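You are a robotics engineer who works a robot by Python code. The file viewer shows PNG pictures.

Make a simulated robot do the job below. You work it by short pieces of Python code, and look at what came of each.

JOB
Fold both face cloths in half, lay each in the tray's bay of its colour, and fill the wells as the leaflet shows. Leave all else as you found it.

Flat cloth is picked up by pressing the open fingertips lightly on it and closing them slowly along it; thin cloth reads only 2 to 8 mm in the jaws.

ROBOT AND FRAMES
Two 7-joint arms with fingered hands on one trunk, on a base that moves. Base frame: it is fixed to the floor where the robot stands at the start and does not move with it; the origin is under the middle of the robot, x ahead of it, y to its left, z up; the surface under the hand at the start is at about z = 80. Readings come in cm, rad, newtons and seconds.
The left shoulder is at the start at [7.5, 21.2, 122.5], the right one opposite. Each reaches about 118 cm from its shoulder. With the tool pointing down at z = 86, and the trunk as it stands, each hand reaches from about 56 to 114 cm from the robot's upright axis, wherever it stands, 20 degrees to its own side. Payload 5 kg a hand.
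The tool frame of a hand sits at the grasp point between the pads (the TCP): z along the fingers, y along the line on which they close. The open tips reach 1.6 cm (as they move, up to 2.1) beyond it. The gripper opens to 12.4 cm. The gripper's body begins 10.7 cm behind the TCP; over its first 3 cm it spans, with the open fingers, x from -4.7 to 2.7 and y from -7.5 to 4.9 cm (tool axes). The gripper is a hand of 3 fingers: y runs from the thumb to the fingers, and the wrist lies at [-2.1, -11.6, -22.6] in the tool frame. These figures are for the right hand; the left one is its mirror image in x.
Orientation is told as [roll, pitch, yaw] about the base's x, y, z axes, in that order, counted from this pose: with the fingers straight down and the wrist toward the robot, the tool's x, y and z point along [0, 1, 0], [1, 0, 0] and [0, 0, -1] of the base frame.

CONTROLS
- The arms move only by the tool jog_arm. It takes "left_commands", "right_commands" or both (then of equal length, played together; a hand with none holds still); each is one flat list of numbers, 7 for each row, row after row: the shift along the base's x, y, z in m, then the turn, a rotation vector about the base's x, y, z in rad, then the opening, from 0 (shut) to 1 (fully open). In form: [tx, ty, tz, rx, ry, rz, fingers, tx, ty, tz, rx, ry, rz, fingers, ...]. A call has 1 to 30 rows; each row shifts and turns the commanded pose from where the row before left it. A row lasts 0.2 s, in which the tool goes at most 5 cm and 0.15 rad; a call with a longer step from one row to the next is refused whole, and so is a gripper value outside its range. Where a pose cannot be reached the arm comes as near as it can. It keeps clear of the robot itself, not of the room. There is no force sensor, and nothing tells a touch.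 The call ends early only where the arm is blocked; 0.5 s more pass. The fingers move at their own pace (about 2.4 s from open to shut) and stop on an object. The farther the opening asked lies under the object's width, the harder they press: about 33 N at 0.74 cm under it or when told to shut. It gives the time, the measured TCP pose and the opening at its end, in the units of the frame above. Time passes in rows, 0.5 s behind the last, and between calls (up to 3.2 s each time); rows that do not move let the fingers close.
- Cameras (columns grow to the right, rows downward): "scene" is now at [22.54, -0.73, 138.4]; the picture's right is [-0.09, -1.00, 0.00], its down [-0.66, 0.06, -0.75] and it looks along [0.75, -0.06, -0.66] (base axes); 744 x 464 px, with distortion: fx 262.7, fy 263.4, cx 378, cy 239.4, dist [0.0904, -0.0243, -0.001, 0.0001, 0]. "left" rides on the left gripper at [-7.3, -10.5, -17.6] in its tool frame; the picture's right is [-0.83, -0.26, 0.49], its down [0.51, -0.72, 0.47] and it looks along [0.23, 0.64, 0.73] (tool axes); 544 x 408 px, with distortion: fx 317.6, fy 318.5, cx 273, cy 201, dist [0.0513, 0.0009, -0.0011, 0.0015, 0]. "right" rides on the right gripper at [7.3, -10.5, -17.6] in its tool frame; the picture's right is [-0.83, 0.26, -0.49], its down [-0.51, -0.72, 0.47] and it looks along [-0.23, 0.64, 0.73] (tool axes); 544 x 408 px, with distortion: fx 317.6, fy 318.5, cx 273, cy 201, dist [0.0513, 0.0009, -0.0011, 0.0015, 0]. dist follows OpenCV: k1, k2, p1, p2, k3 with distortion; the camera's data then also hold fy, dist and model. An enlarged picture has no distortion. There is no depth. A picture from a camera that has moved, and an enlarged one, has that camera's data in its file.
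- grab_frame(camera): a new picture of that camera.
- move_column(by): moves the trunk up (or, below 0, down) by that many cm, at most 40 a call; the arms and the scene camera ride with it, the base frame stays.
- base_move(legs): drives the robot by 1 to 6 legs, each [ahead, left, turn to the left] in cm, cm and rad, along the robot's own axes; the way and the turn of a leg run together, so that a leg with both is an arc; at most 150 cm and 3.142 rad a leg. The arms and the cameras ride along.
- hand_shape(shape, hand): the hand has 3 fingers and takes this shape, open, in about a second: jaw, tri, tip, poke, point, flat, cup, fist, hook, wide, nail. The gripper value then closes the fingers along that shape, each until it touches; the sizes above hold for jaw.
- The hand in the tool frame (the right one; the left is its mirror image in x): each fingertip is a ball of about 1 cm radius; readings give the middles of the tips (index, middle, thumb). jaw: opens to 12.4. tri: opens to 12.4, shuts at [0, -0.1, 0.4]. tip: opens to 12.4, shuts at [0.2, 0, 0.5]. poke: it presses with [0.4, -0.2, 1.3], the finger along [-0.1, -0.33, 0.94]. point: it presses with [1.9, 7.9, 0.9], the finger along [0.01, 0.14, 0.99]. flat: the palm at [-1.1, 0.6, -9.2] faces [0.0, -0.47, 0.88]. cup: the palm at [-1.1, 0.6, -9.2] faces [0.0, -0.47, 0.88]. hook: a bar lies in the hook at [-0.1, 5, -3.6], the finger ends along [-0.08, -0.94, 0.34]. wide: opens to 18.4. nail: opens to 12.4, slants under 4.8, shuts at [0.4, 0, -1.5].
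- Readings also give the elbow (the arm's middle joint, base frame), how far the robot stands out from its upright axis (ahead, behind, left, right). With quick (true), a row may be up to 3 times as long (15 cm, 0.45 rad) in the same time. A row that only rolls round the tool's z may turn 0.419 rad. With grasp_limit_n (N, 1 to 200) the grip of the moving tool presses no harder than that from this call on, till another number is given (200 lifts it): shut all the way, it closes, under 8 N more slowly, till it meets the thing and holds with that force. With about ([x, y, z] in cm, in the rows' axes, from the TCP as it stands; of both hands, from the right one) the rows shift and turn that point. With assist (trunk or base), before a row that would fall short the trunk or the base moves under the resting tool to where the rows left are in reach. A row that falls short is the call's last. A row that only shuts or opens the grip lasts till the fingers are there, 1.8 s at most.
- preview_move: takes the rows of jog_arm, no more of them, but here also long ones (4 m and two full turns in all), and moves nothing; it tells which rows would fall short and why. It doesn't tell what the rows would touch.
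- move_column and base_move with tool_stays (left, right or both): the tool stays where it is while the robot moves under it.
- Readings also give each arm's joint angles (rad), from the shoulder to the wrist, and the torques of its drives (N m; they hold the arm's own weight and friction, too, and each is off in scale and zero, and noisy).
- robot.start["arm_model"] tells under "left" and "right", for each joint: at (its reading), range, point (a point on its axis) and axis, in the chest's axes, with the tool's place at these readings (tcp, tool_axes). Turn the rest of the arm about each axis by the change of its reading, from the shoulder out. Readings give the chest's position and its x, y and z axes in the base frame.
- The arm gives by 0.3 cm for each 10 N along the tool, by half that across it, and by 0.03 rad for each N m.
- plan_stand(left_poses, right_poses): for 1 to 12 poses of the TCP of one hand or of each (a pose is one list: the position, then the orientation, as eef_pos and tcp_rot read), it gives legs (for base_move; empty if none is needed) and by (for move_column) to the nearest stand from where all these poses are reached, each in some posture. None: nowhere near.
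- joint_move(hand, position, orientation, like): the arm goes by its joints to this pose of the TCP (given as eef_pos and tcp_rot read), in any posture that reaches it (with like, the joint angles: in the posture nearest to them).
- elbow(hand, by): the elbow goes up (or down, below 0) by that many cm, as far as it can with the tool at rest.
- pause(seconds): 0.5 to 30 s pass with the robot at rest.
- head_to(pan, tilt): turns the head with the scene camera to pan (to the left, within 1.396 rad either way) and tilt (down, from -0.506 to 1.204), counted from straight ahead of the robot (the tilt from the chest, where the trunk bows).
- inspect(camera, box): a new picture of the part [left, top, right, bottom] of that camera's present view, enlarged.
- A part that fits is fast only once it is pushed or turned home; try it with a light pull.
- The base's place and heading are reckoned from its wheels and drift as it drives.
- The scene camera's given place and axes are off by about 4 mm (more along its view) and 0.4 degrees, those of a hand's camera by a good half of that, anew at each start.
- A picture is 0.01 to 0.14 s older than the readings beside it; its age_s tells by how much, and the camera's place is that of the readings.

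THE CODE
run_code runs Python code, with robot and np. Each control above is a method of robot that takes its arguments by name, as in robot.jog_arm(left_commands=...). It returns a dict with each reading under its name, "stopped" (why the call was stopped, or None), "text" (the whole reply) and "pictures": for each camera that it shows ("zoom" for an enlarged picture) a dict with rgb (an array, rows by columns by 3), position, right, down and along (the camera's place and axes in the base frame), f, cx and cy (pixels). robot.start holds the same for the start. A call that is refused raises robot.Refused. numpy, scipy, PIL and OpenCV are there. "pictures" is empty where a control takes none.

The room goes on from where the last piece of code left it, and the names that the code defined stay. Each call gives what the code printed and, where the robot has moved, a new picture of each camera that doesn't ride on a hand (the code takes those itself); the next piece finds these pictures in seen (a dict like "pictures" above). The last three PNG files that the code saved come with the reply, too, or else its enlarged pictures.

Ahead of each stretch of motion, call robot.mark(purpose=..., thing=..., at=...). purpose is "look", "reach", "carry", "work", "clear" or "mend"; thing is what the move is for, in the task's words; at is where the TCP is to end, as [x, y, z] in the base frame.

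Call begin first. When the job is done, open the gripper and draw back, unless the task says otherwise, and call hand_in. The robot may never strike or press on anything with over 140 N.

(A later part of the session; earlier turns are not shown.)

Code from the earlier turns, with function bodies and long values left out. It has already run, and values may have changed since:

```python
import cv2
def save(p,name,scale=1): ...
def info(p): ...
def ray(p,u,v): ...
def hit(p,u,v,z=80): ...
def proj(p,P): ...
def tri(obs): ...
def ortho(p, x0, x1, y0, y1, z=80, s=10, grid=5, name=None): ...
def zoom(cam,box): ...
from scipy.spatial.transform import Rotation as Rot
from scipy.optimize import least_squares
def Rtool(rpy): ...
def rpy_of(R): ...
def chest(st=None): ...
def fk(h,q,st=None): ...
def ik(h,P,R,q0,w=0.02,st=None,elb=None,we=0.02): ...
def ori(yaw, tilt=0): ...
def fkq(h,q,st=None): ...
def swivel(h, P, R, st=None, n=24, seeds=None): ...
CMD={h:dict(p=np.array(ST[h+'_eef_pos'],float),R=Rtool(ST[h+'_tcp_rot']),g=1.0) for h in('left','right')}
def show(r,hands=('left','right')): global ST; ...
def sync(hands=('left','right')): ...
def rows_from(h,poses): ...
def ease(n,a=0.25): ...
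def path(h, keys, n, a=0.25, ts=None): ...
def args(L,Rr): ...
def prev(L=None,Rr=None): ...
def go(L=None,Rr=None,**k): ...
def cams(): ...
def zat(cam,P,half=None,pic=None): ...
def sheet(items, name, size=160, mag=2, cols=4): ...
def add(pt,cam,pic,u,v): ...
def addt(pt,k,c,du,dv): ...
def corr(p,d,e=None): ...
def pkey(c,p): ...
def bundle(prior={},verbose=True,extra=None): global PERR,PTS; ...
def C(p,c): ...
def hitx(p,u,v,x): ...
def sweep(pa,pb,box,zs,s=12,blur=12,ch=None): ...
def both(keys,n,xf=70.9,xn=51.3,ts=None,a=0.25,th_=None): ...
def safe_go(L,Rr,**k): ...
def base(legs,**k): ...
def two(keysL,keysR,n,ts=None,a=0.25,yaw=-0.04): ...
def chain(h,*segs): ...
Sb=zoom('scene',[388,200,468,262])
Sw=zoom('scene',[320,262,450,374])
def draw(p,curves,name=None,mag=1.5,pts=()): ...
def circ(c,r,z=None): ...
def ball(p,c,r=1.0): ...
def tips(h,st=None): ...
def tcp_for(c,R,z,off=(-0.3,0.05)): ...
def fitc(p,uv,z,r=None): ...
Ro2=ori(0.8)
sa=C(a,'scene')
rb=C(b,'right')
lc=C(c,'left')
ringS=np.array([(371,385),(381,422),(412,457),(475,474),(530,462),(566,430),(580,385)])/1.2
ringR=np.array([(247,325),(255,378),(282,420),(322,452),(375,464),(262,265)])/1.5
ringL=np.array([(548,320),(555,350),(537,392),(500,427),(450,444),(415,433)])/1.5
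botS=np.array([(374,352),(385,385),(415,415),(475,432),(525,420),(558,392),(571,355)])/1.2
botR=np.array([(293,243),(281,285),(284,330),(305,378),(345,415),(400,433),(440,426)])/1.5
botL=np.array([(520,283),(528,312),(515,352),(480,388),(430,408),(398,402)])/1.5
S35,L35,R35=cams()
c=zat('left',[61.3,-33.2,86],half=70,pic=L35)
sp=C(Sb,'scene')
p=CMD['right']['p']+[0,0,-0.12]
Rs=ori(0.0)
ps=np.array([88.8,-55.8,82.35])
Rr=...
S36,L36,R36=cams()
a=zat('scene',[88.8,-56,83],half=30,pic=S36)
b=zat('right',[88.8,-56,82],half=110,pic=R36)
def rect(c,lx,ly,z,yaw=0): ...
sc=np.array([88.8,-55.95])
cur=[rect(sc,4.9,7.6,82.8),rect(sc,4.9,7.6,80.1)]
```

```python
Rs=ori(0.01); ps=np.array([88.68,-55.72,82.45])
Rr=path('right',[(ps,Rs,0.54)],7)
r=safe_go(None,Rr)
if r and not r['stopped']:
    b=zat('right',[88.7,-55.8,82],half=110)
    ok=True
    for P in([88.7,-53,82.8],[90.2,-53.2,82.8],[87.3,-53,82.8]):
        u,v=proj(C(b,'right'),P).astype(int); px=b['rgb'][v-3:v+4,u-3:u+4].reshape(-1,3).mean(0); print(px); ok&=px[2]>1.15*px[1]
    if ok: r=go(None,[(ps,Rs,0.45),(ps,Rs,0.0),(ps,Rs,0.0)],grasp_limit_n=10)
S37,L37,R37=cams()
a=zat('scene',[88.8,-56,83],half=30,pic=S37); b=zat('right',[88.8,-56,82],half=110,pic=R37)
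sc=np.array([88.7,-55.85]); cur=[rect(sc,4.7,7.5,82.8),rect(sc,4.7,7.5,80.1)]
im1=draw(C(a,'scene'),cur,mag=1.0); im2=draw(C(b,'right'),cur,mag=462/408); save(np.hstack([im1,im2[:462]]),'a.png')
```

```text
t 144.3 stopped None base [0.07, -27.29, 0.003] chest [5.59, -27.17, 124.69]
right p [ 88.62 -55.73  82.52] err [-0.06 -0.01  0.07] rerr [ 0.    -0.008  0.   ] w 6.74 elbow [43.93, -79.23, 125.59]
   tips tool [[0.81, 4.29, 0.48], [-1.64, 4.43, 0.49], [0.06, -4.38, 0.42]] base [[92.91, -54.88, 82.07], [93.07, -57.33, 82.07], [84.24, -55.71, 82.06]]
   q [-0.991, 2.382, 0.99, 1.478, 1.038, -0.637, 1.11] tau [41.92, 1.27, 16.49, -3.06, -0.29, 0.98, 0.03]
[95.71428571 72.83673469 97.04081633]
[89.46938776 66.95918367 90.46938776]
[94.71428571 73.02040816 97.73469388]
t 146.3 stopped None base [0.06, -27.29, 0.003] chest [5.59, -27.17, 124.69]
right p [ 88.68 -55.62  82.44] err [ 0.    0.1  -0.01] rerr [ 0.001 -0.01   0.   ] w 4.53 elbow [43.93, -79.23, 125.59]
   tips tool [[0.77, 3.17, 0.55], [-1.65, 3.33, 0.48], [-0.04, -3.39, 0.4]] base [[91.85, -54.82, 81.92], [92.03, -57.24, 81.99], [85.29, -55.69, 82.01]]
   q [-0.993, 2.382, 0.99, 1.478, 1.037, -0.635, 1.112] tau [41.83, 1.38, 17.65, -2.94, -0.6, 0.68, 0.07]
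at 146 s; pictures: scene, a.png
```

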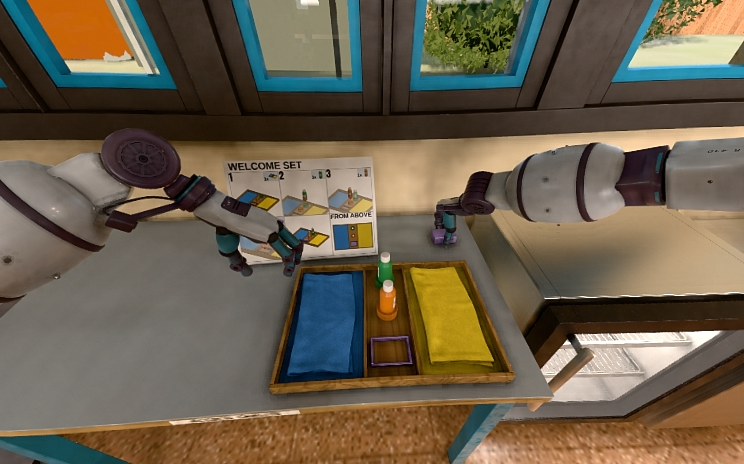

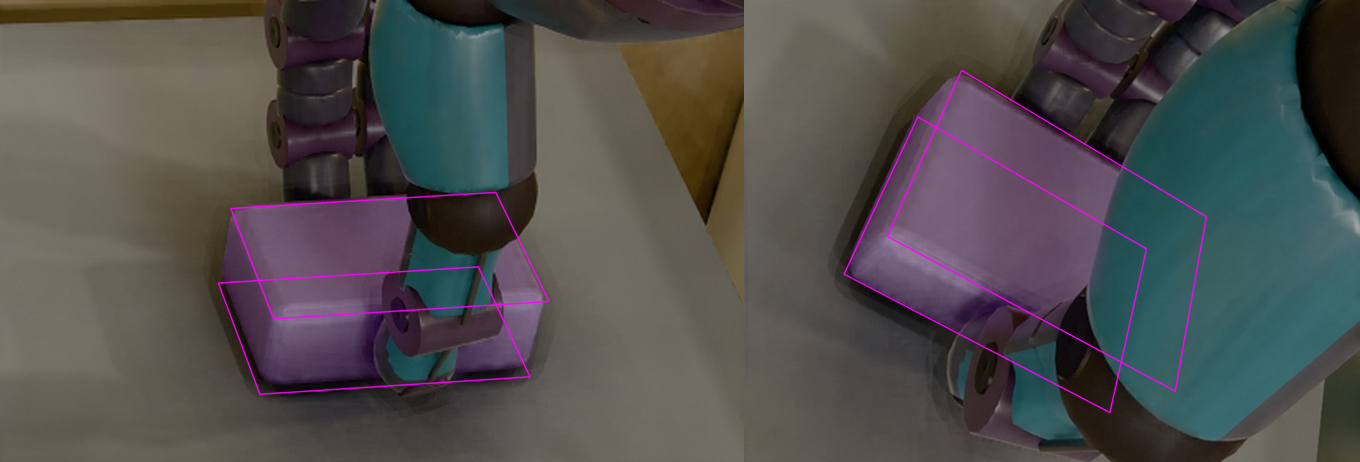

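```python
Rf=ori(-0.04); pf=np.array([50.6,-32.6,85.2])
robot.mark(purpose="carry",thing="soap to the purple well",at=[50.6,-32.6,83.6])
p=CMD['right']['p']
Rr=path('right',[(p+[-0.3,0,3.5],Rs,0),([82,-54.5,88.8],Rs,0),([60,-46,88.6],Rf,0),([52.3,-38,87.5],Rf,0),(pf+[0,-0.5,1.2],Rf,0),(pf,Rf,0)],26,ts=[0.09,0.22,0.58,0.8,0.93,1],a=0.22)
r=safe_go(None,Rr)
if r:
    S38,L38,R38=cams()
    a=zat('scene',[50.6,-32.7,83],half=36,pic=S38); b=zat('right',[50.6,-32,82.5],half=110,pic=R38); c=zat('left',[50.6,-32.7,83],half=60,pic=L38)
    save(a,'a.png',1.2); save(b,'b.png',1.5); save(c,'c.png',1.5)
```

```text
t 151.8 stopped None base [0.07, -27.29, 0.003] chest [5.59, -27.25, 124.22]
right p [ 50.55 -32.61  85.11] err [-0.05 -0.01 -0.09] rerr [-0.003 -0.008  0.002] w 4.43 elbow [47.72, -74.02, 125.09]
   tips tool [[0.77, 3.17, 0.55], [-1.6, 3.14, 0.5], [-0.04, -3.39, 0.4]] base [[53.75, -31.96, 84.58], [53.63, -34.33, 84.64], [47.16, -32.52, 84.68]]
   q [-1.002, 2.513, 1.007, 2.456, 0.593, -1.473, 2.059] tau [31.37, 0.65, 13.47, 5.39, -0.95, -0.36, 0.07]
at 152 s; pictures: scene, a.png, b.png, c.png
```

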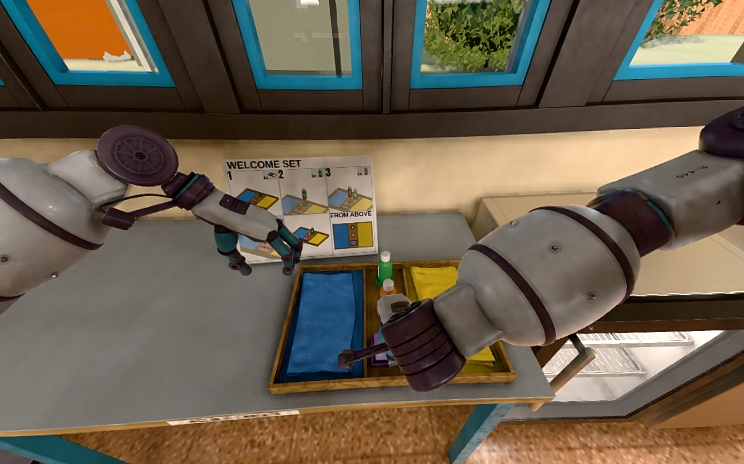

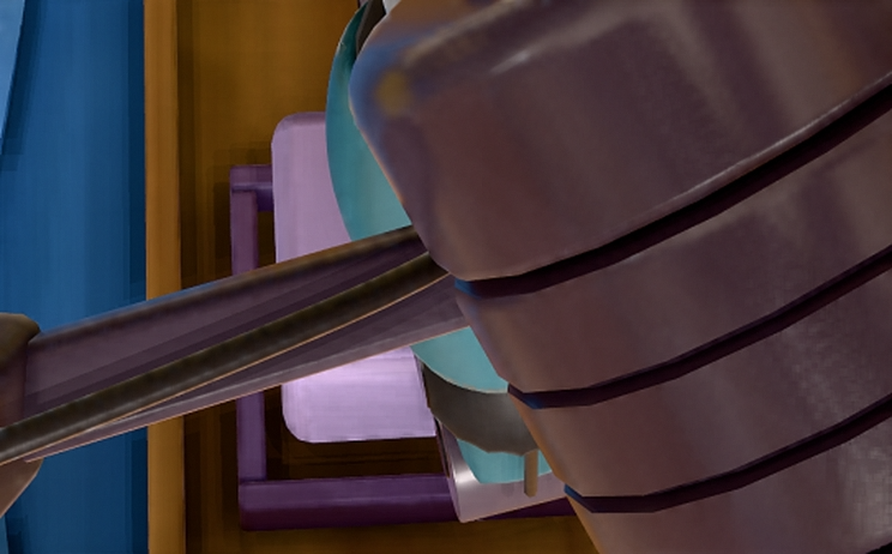

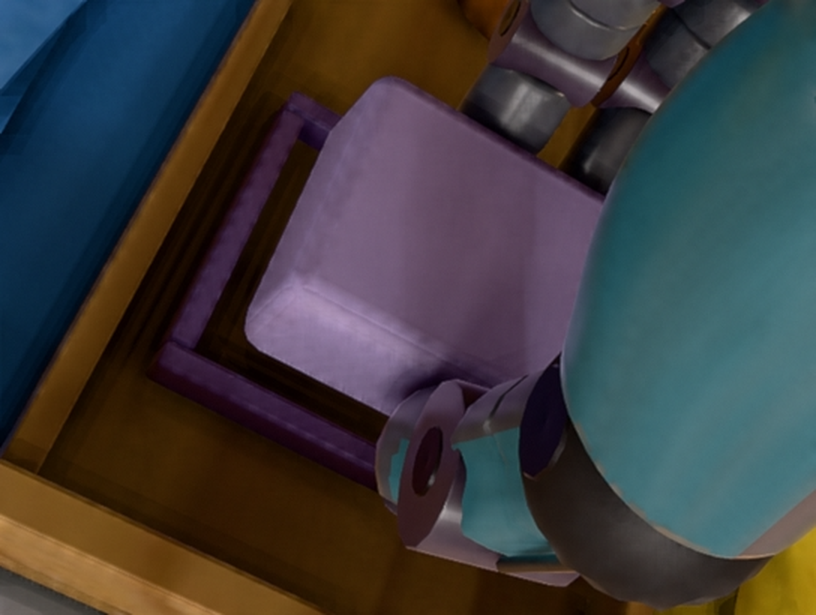

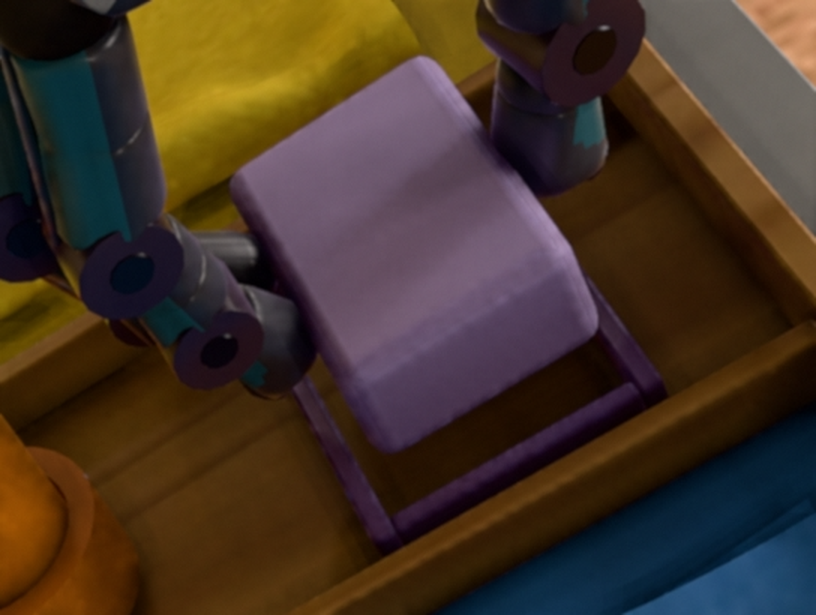

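```python
fc=np.array([50.6,-32.75]); sc=np.array([50.55,-32.8])
cur=[rect(fc,5.2,8.0,82.0,-0.04),rect(sc,4.6,7.4,85.3,-0.04),rect(sc,4.6,7.4,82.9,-0.04)]
draw(C(a,'scene'),cur,'a.png',mag=1.2); draw(C(b,'right'),cur,'b.png'); draw(C(c,'left'),cur,'c.png')
```

```text
at 152 s; pictures: a.png, b.png, c.png
```

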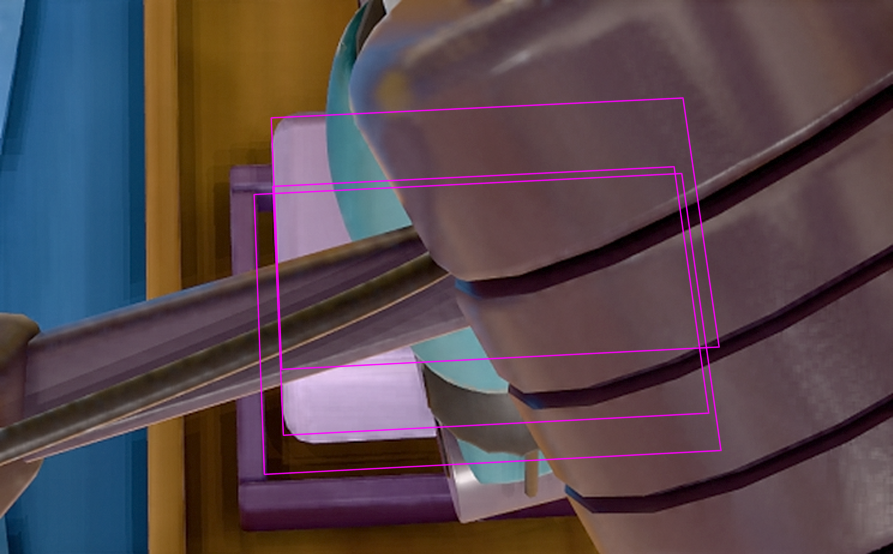

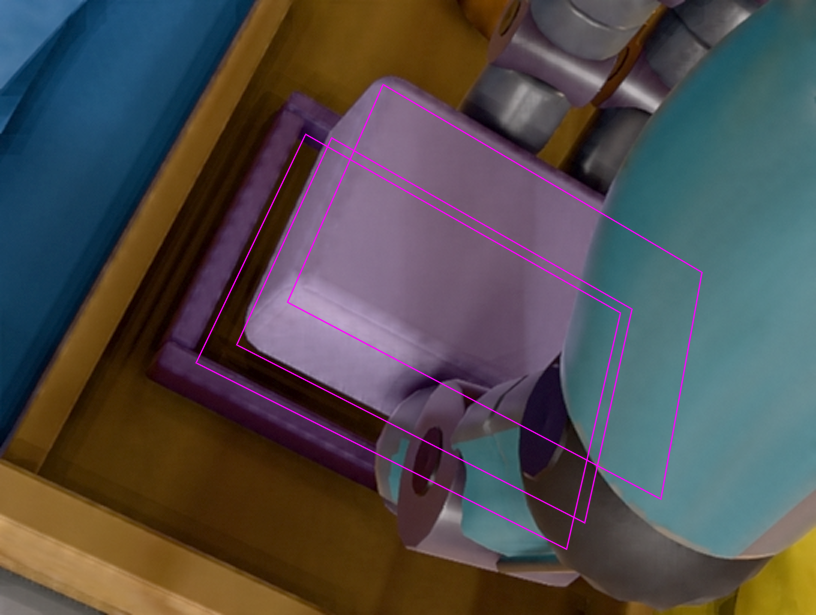

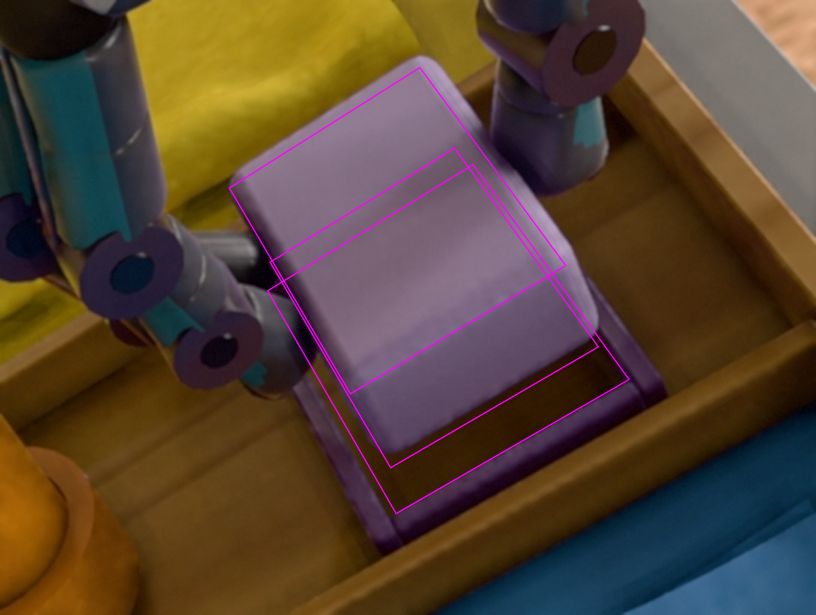

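```python
p=CMD['right']['p']+[0.02,0.06,0]
Rr=[(p+[0,0,dz],Rf,0) for dz in(-0.25,-0.6,-1.0,-1.35,-1.6)]
r=go(None,Rr)
S39,L39,R39=cams()
b=zat('right',[50.6,-32,82.5],half=110,pic=R39); c=zat('left',[50.6,-32.7,83],half=60,pic=L39)
save(np.hstack([b['rgb'],c['rgb']]),'a.png',1.3)
```

```text
t 153.2 stopped None base [0.07, -27.29, 0.003] chest [5.55, -27.26, 124.23]
right p [ 50.53 -32.58  83.97] err [-0.09 -0.04  0.37] rerr [-0.001 -0.004  0.002] w 4.49 elbow [48.1, -73.57, 124.46]
   tips tool [[0.77, 3.17, 0.55], [-1.59, 3.28, 0.5], [-0.06, -3.34, 0.32]] base [[53.73, -31.93, 83.43], [53.75, -34.29, 83.48], [47.19, -32.51, 83.64]]
   q [-1.021, 2.522, 0.995, 2.44, 0.571, -1.466, 2.066] tau [28.07, 1.25, 9.98, 3.97, -0.09, 0.46, -0.23]
at 153 s; pictures: scene, a.png
```

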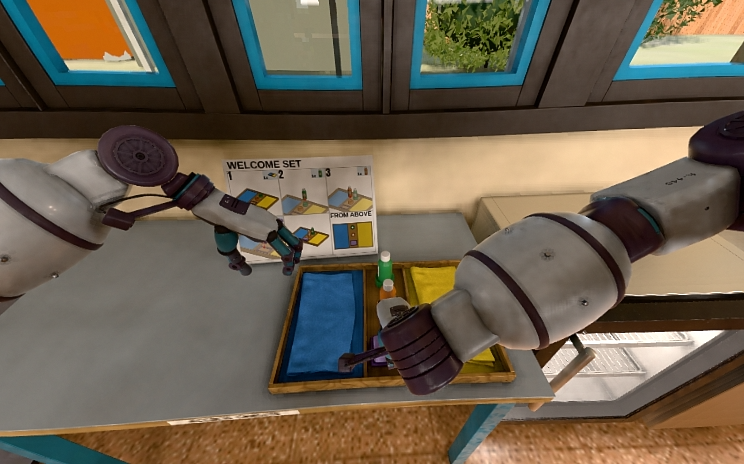

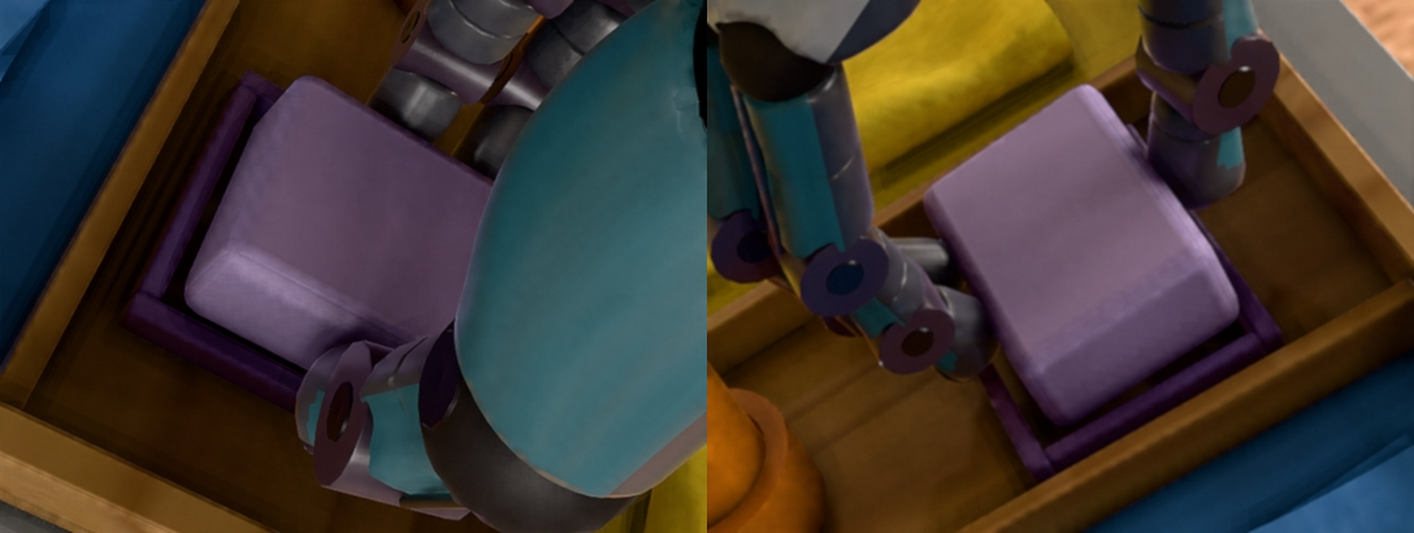

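```python
a=zat('scene',[50.6,-32.7,83],half=36,pic=S39)
sc=np.array([50.53,-32.77])
cur=[rect(fc,5.2,8.0,82.0,-0.04),rect(sc,4.6,7.4,85.3-1.14,-0.04),rect(sc,4.6,7.4,82.9-1.14,-0.04)]
draw(C(a,'scene'),cur,'a.png',mag=1.2); draw(C(b,'right'),cur,'b.png'); 
c2=zat('left',[50.6,-32.7,83],half=45,pic=L39); i1=draw(C(c2,'left'),cur); i2=draw(C(c2,'left'),[]); save(np.hstack([i1,i2]),'c.png')
```

```text
at 153 s; pictures: a.png, b.png, c.png
```

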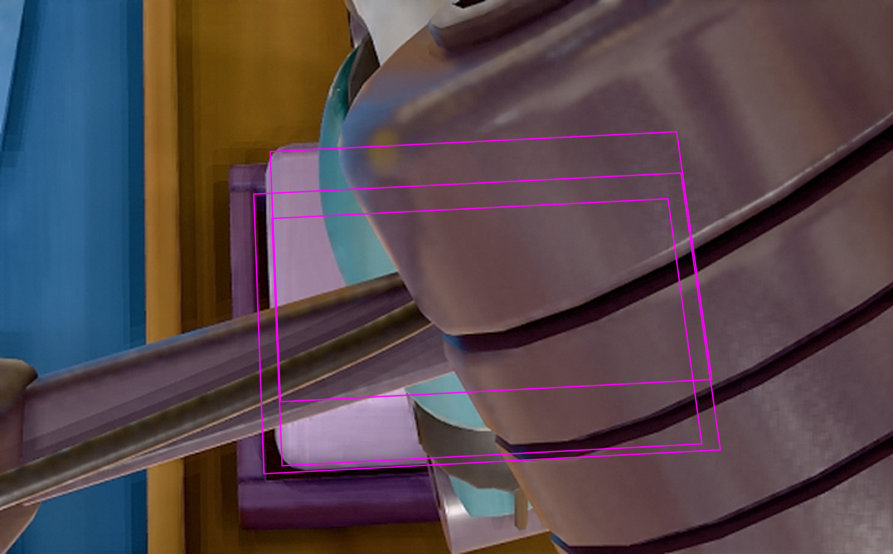

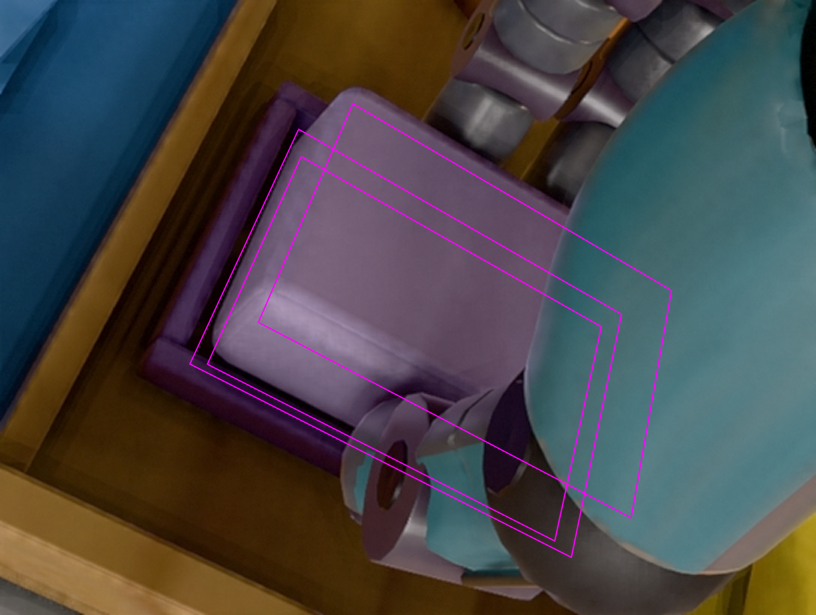

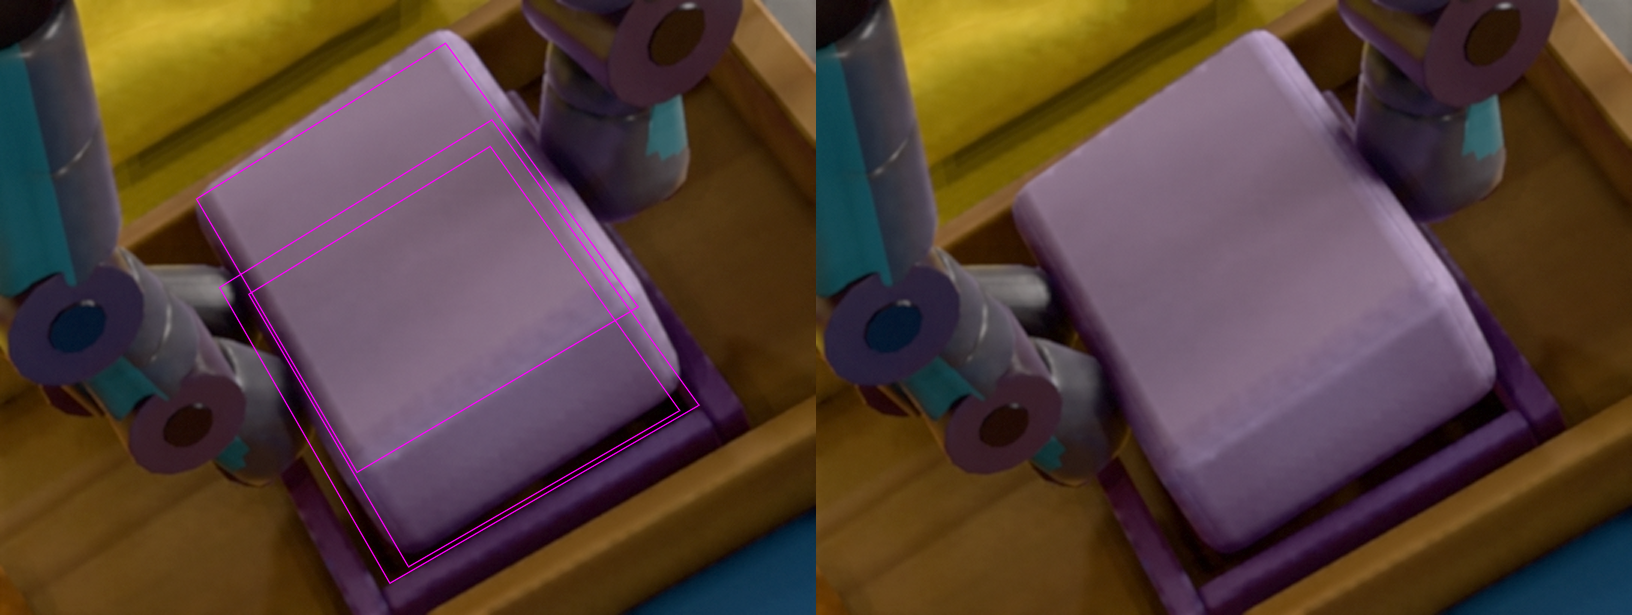

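```python
from scipy.spatial import ConvexHull
sph=np.random.RandomState(0).randn(400,3); sph/=np.linalg.norm(sph,axis=1)[:,None]
def rbox(c,dims,r,rv):
    h=np.array(dims)/2-r; P=np.sign(sph)*h+sph*r
    return Rot.from_rotvec(rv).apply(P)+c
def sil_res(p,P,uv):
    q=proj(p,P); H=ConvexHull(q); d=(np.array(uv)@H.equations[:,:2].T+H.equations[:,2]).max(1)
    return d*np.linalg.norm(P.mean(0)-p['position'])/p['f']
sb=C(Sb,'scene'); lc=C(c2,'left'); rb=C(b,'right'); sa=C(a,'scene')
uvSb=np.array([(397,255),(400,228),(410,215),(480,210),(550,206),(560,210),(575,236),(588,264),(588,280),(584,302),(575,312),(500,317),(432,322),(420,316),(408,288)])
uvL=np.array([(198,208),(215,184),(320,110),(425,35),(447,29),(465,42),(520,118),(625,272),(660,325),(678,365),(672,392),(550,472),(425,550),(402,546),(385,522),(340,455),(215,245)])/1.5
uvR=np.array([(214,330),(225,285),(260,215),(295,148),(335,98),(355,87),(375,93),(480,157),(560,205),(220,353),(280,388),(345,422)])/1.5
uvS=np.array([(268,170),(275,150),(300,143),(270,290),(276,440),(283,462),(300,469),(400,466)])/1.2
def f(x):
    dims=x[:3]; r=x[3]
    P0=rbox([x[4],x[5],80.05+dims[2]/2],dims,r,[0,0,x[6]]); P1=rbox(x[7:10],dims,r,x[10:13])
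    return np.concatenate([sil_res(sb,P0,uvSb),sil_res(lc,P1,uvL),sil_res(rb,P1,uvR),sil_res(sa,P1,uvS),[(x[0]-4.75)*0.3,(r-0.4)*0.1],x[10:12]*0.5])
s=least_squares(f,[4.8,7.5,2.8,0.4,88.7,-55.9,0,50.5,-32.8,83,0,0,-0.04],loss='soft_l1',f_scale=0.05,diff_step=1e-4,x_scale=[1,1,1,1,1,1,.2,1,1,1,.2,.2,.2])
print(s.x.round(3),np.abs(s.fun).mean())
sw=C(Sw,'scene')
for z in(81.8,82.0,82.2):
    print(z,'scene',[hit(sw,u/1.5,v/1.5,z).round(2)[:2].tolist() for u,v in((481,484),(696,475),(714,618),(485,629))])
    print('   now scene',hit(sa,255/1.2,192/1.2,z).round(2),hit(sa,265/1.2,479/1.2,z).round(2),'left',hit(lc,383/1.5,587/1.5,z).round(2),hit(lc,714/1.5,412/1.5,z).round(2),'right',hit(rb,297/1.5,114/1.5,z).round(2),hit(rb,188/1.5,350/1.5,z).round(2))
```

```text
[  4.767   7.373   2.427   0.     89.064 -56.02    0.01   50.466 -32.54   83.408   0.016   0.062  -0.04 ] 0.06121969384957663
81.8 scene [[53.43, -28.9], [53.05, -36.87], [47.75, -36.58], [48.11, -28.64]]
   now scene [ 53.5 -28.9  81.8] [ 48.15 -28.67  81.8 ] left [ 53.47 -29.03  81.8 ] [ 48.02 -28.53  81.8 ] right [ 53.78 -28.77  81.8 ] [ 48.44 -28.58  81.8 ]
82.0 scene [[53.32, -28.9], [52.94, -36.84], [47.67, -36.55], [48.02, -28.64]]
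   now scene [ 53.39 -28.89  82.  ] [ 48.06 -28.67  82.  ] left [ 53.48 -28.84  82.  ] [ 48.06 -28.35  82.  ] right [ 53.65 -28.73  82.  ] [ 48.36 -28.54  82.  ]
82.2 scene [[53.22, -28.9], [52.84, -36.81], [47.58, -36.52], [47.93, -28.63]]
   now scene [ 53.28 -28.89  82.2 ] [ 47.97 -28.67  82.2 ] left [ 53.49 -28.66  82.2 ] [ 48.1  -28.17  82.2 ] right [ 53.51 -28.69  82.2 ] [ 48.28 -28.51  82.2 ]
at 153 s; pictures: none, as the robot has not moved
```

```python
robot.mark(purpose="mend",thing="seat the soap in the purple well",at=[50.9,-32.5,83.6])
p=CMD['right']['p'].copy()
Rr=[(p+d,Rf,0) for d in([0,0,0.35],[0.1,0,0.6],[0.28,0.02,0.6],[0.28,0.02,0.35],[0.28,0.02,0.1],[0.28,0.02,-0.05])]
r=go(None,Rr)
S40,L40,R40=cams()
b=zat('right',[50.6,-32,82.5],half=110,pic=R40); c=zat('left',[50.6,-32.7,83],half=45,pic=L40)
i1=draw(C(b,'right'),[],mag=1.3); i2=draw(C(c,'left'),[],mag=1.3); save(np.hstack([i1,i2]),'a.png')
```

```text
t 154.7 stopped None base [0.07, -27.29, 0.003] chest [5.58, -27.26, 124.22]
right p [ 50.78 -32.52  83.51] err [-0.12 -0.   -0.04] rerr [-0.002 -0.007  0.001] w 4.46 elbow [47.84, -73.43, 123.78]
   tips tool [[0.91, 3.11, 0.51], [-1.48, 3.26, 0.39], [0.01, -3.4, 0.41]] base [[53.93, -31.73, 83.02], [53.98, -34.13, 83.15], [47.39, -32.38, 83.08]]
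   q [-1.025, 2.524, 0.99, 2.433, 0.562, -1.463, 2.068] tau [31.81, -0.59, 12.9, 3.28, -1.12, -0.55, 0.19]
at 155 s; pictures: scene, a.png
```

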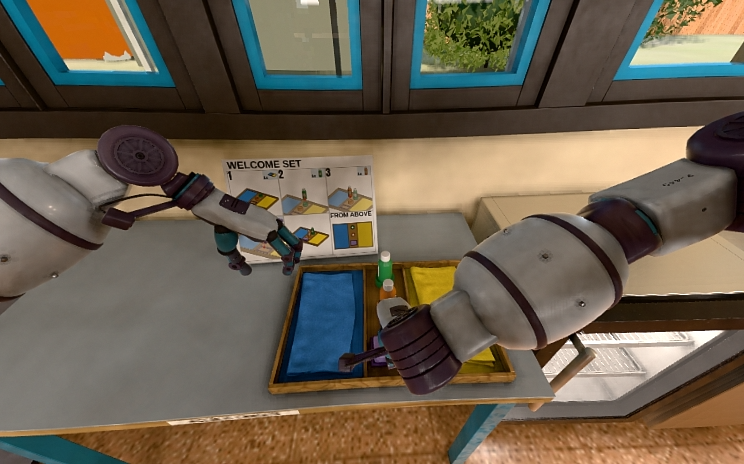

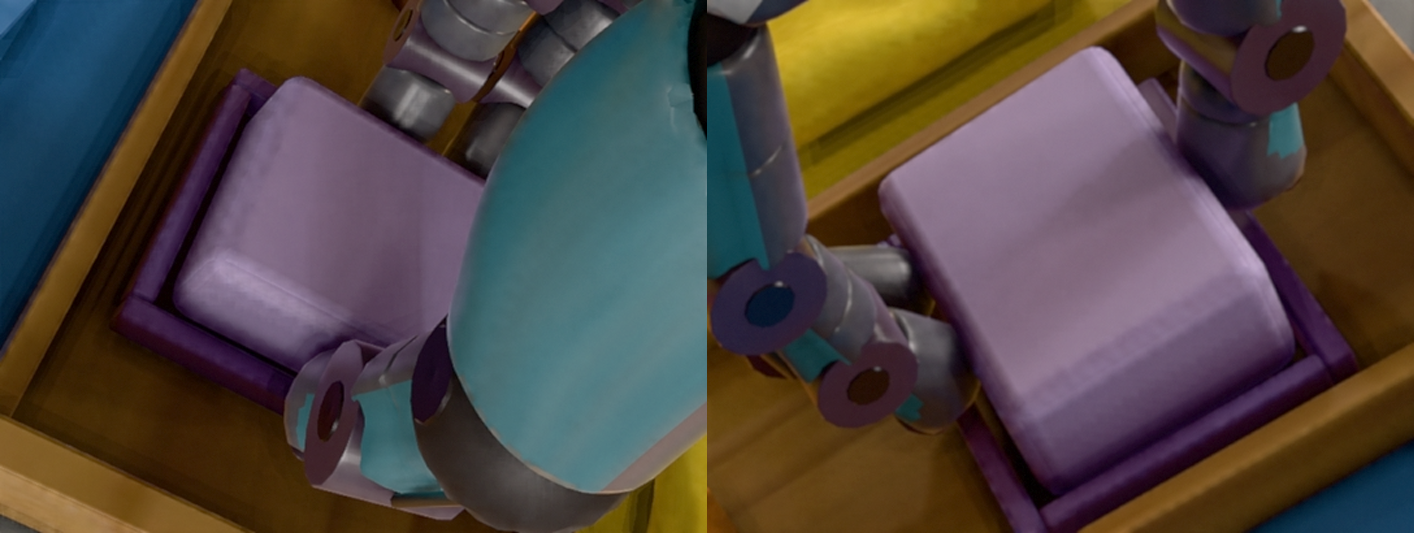

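```python
robot.mark(purpose="clear",thing="soap",at=[60,-58,101])
p=CMD['right']['p'].copy()
Rr=chain('right',[(p,Rf,0.48)],lambda h:path(h,[(p+[0,0,3.2],Rf,0.48),([51.6,-38,88.3],ori(-0.35),0.48),([56,-48,93],ori(-0.3),0.65),([60,-58,101],ori(0),1.0)],19,ts=[0.17,0.42,0.68,1]))
r=safe_go(None,Rr)
if r:
    S41,L41,R41=cams()
    a=zat('scene',[61,-33,83],half=140,pic=S41); save(a,'a.png',1.5)
    c=zat('left',[54,-32.7,84],half=90,pic=L41); b=zat('scene',[50.6,-32.7,82],half=36,pic=S41)
    save(np.hstack([b['rgb'],cv2.resize(c['rgb'],(616,462))]),'b.png')
    ortho(C(a,'scene'),42,80,-62,-5,z=81.5,s=20,grid=0,name='o.png')
```

```text
t 160.3 stopped None base [0.07, -27.29, 0.003] chest [5.59, -27.25, 124.21]
right p [ 59.97 -57.98 100.95] err [-0.03  0.02 -0.05] rerr [ 0.    -0.011  0.   ] w 12.15 elbow [20.32, -94.1, 129.66]
   tips tool [[0.82, 7.09, 0.38], [-1.6, 6.96, 0.53], [-0.05, -7.19, 0.18]] base [[67.06, -57.16, 100.65], [66.94, -59.58, 100.5], [52.78, -58.03, 100.69]]
   q [-0.494, 1.815, 0.92, 2.344, 1.019, -1.094, 1.157] tau [20.56, 13.85, 16.97, -1.11, -0.68, 0.57, 0.02]
at 160 s; pictures: scene, a.png, b.png, o.png
```

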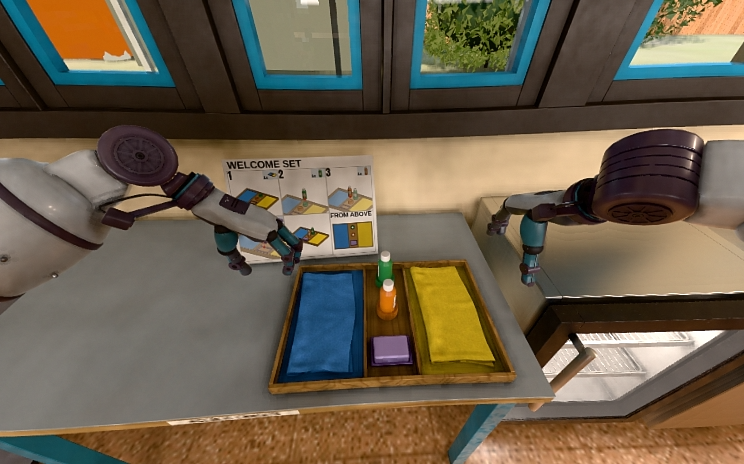

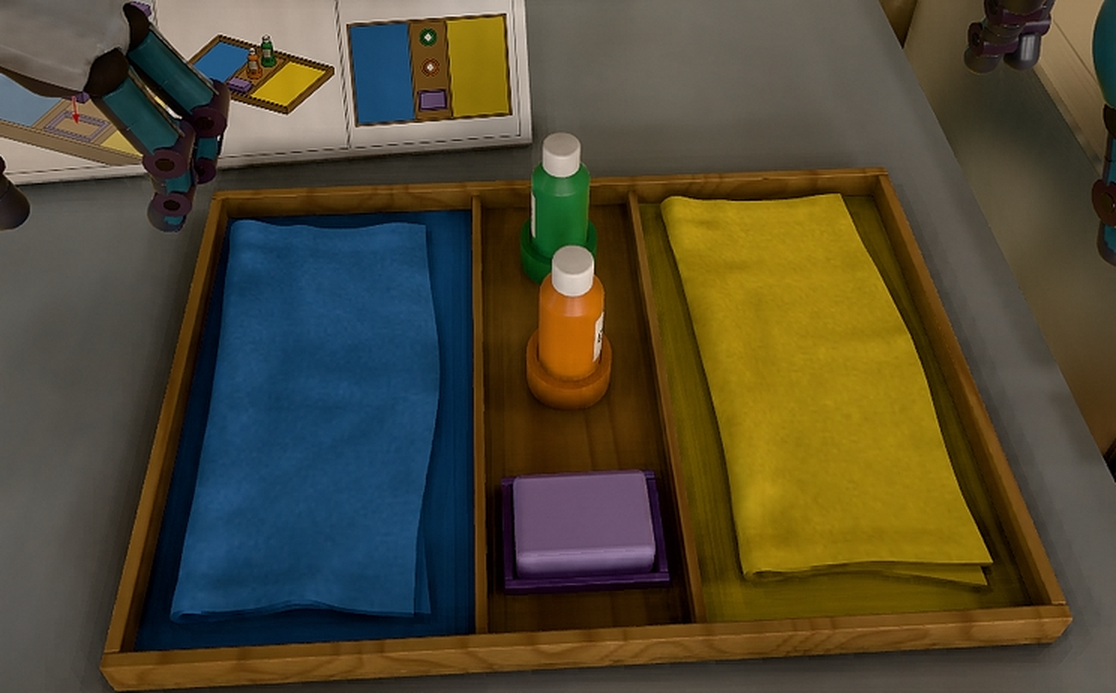

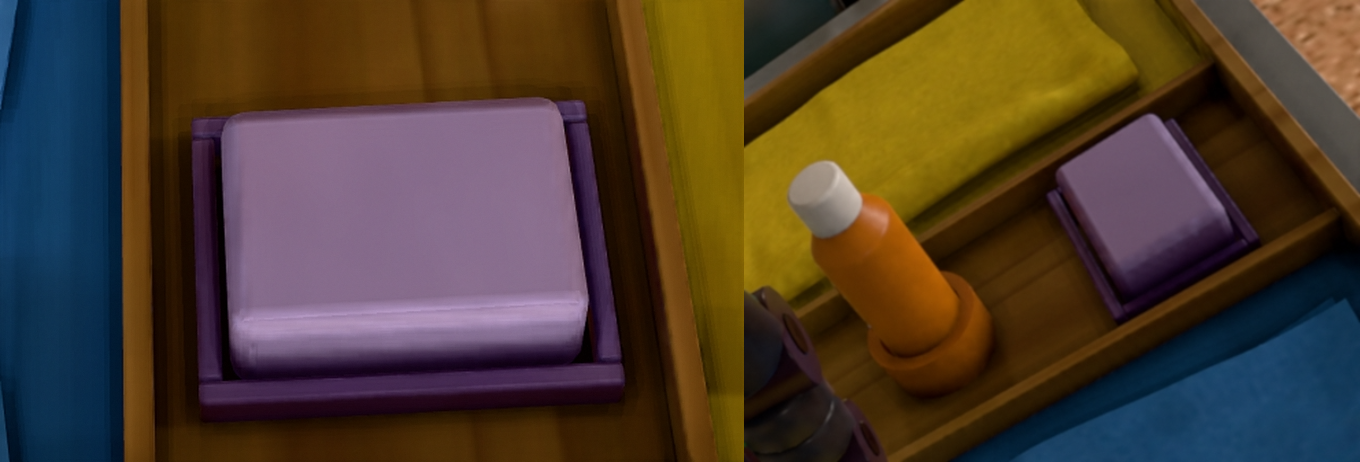

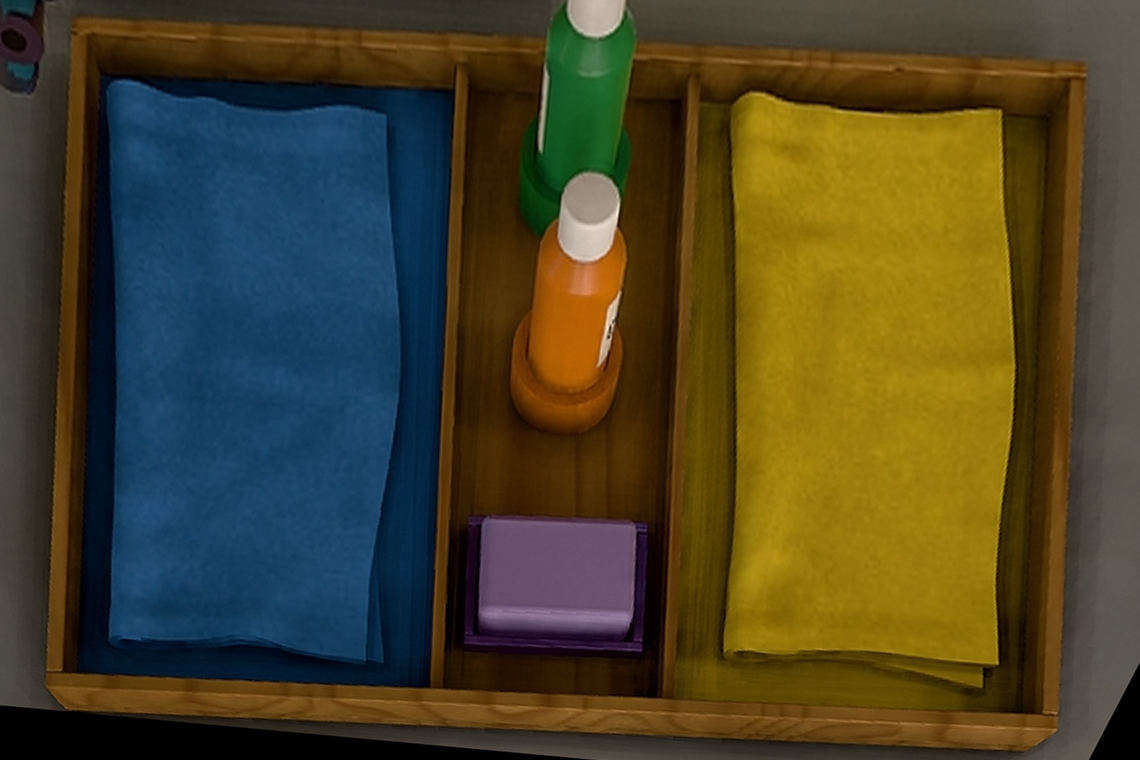

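```python
robot.mark(purpose="clear",thing="tray",at=[59,2,102])
L=path('left',[([59,2,102],ori(-1.25),1.0)],8)
r=safe_go(L,None)
S42=robot.grab_frame(camera='scene')['pictures']['scene']
a=zoom('scene',[210,145,560,400]); save(a,'a.png',1.4)
s=C(S42,'scene')
print('leaflet corners',hit(s,238.5,264.5,80.2).round(1),hit(s,378,254,80.2).round(1),'were',PTS['leafBL'].round(1),PTS['leaflet BR'].round(1))
print('tray NL',hit(s,268.5,387,83.3).round(1),'was',PTS['tNL'].round(1))
```

```text
t 162.4 stopped None base [0.07, -27.29, 0.003] chest [5.5, -27.1, 124.57]
left p [ 59.01   2.04 101.9 ] err [ 0.01  0.04 -0.1 ] rerr [-0.004  0.003 -0.002] w 10.95 elbow [21.99, 39.22, 116.84]
   tips tool [[-0.84, 6.4, 0.56], [1.61, 6.5, 0.47], [-0.04, -6.61, 0.29]] base [[60.22, -4.3, 101.36], [62.57, -3.63, 101.44], [56.9, 8.3, 101.59]]
   q [1.47, 1.29, -0.885, 2.053, 1.838, -1.199, -0.581] tau [27.92, 14.46, 19.32, 4.07, 0.76, 1.05, 0.31]
leaflet corners [82.9 10.1 80.2] [ 83.3 -32.9  80.2] were [82.6  9.1 80.2] [ 82.9 -33.1  80.8]
tray NL [45.2 -7.9 83.3] was [45.1 -8.  83.3]
at 163 s; pictures: scene, a.png
```

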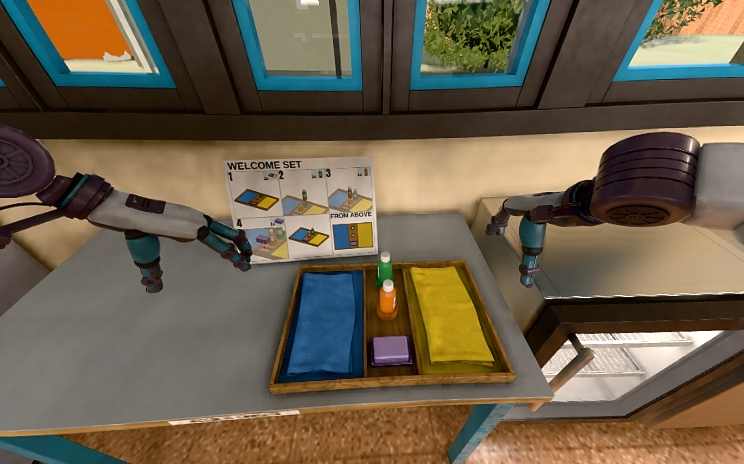

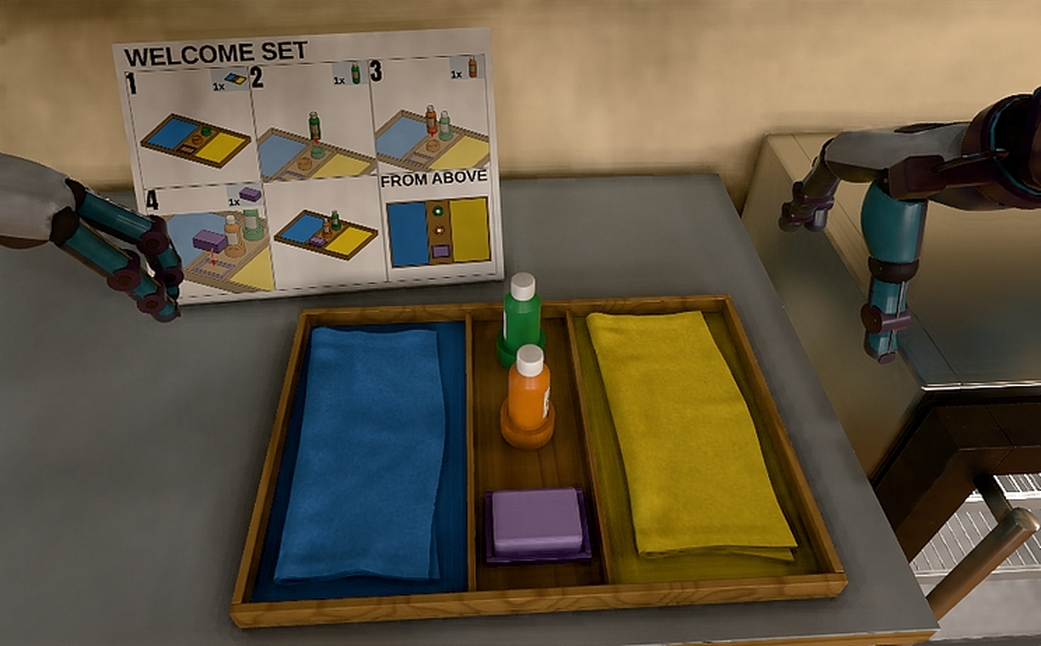

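Request:
hand_in()

```text
Handed in.
```

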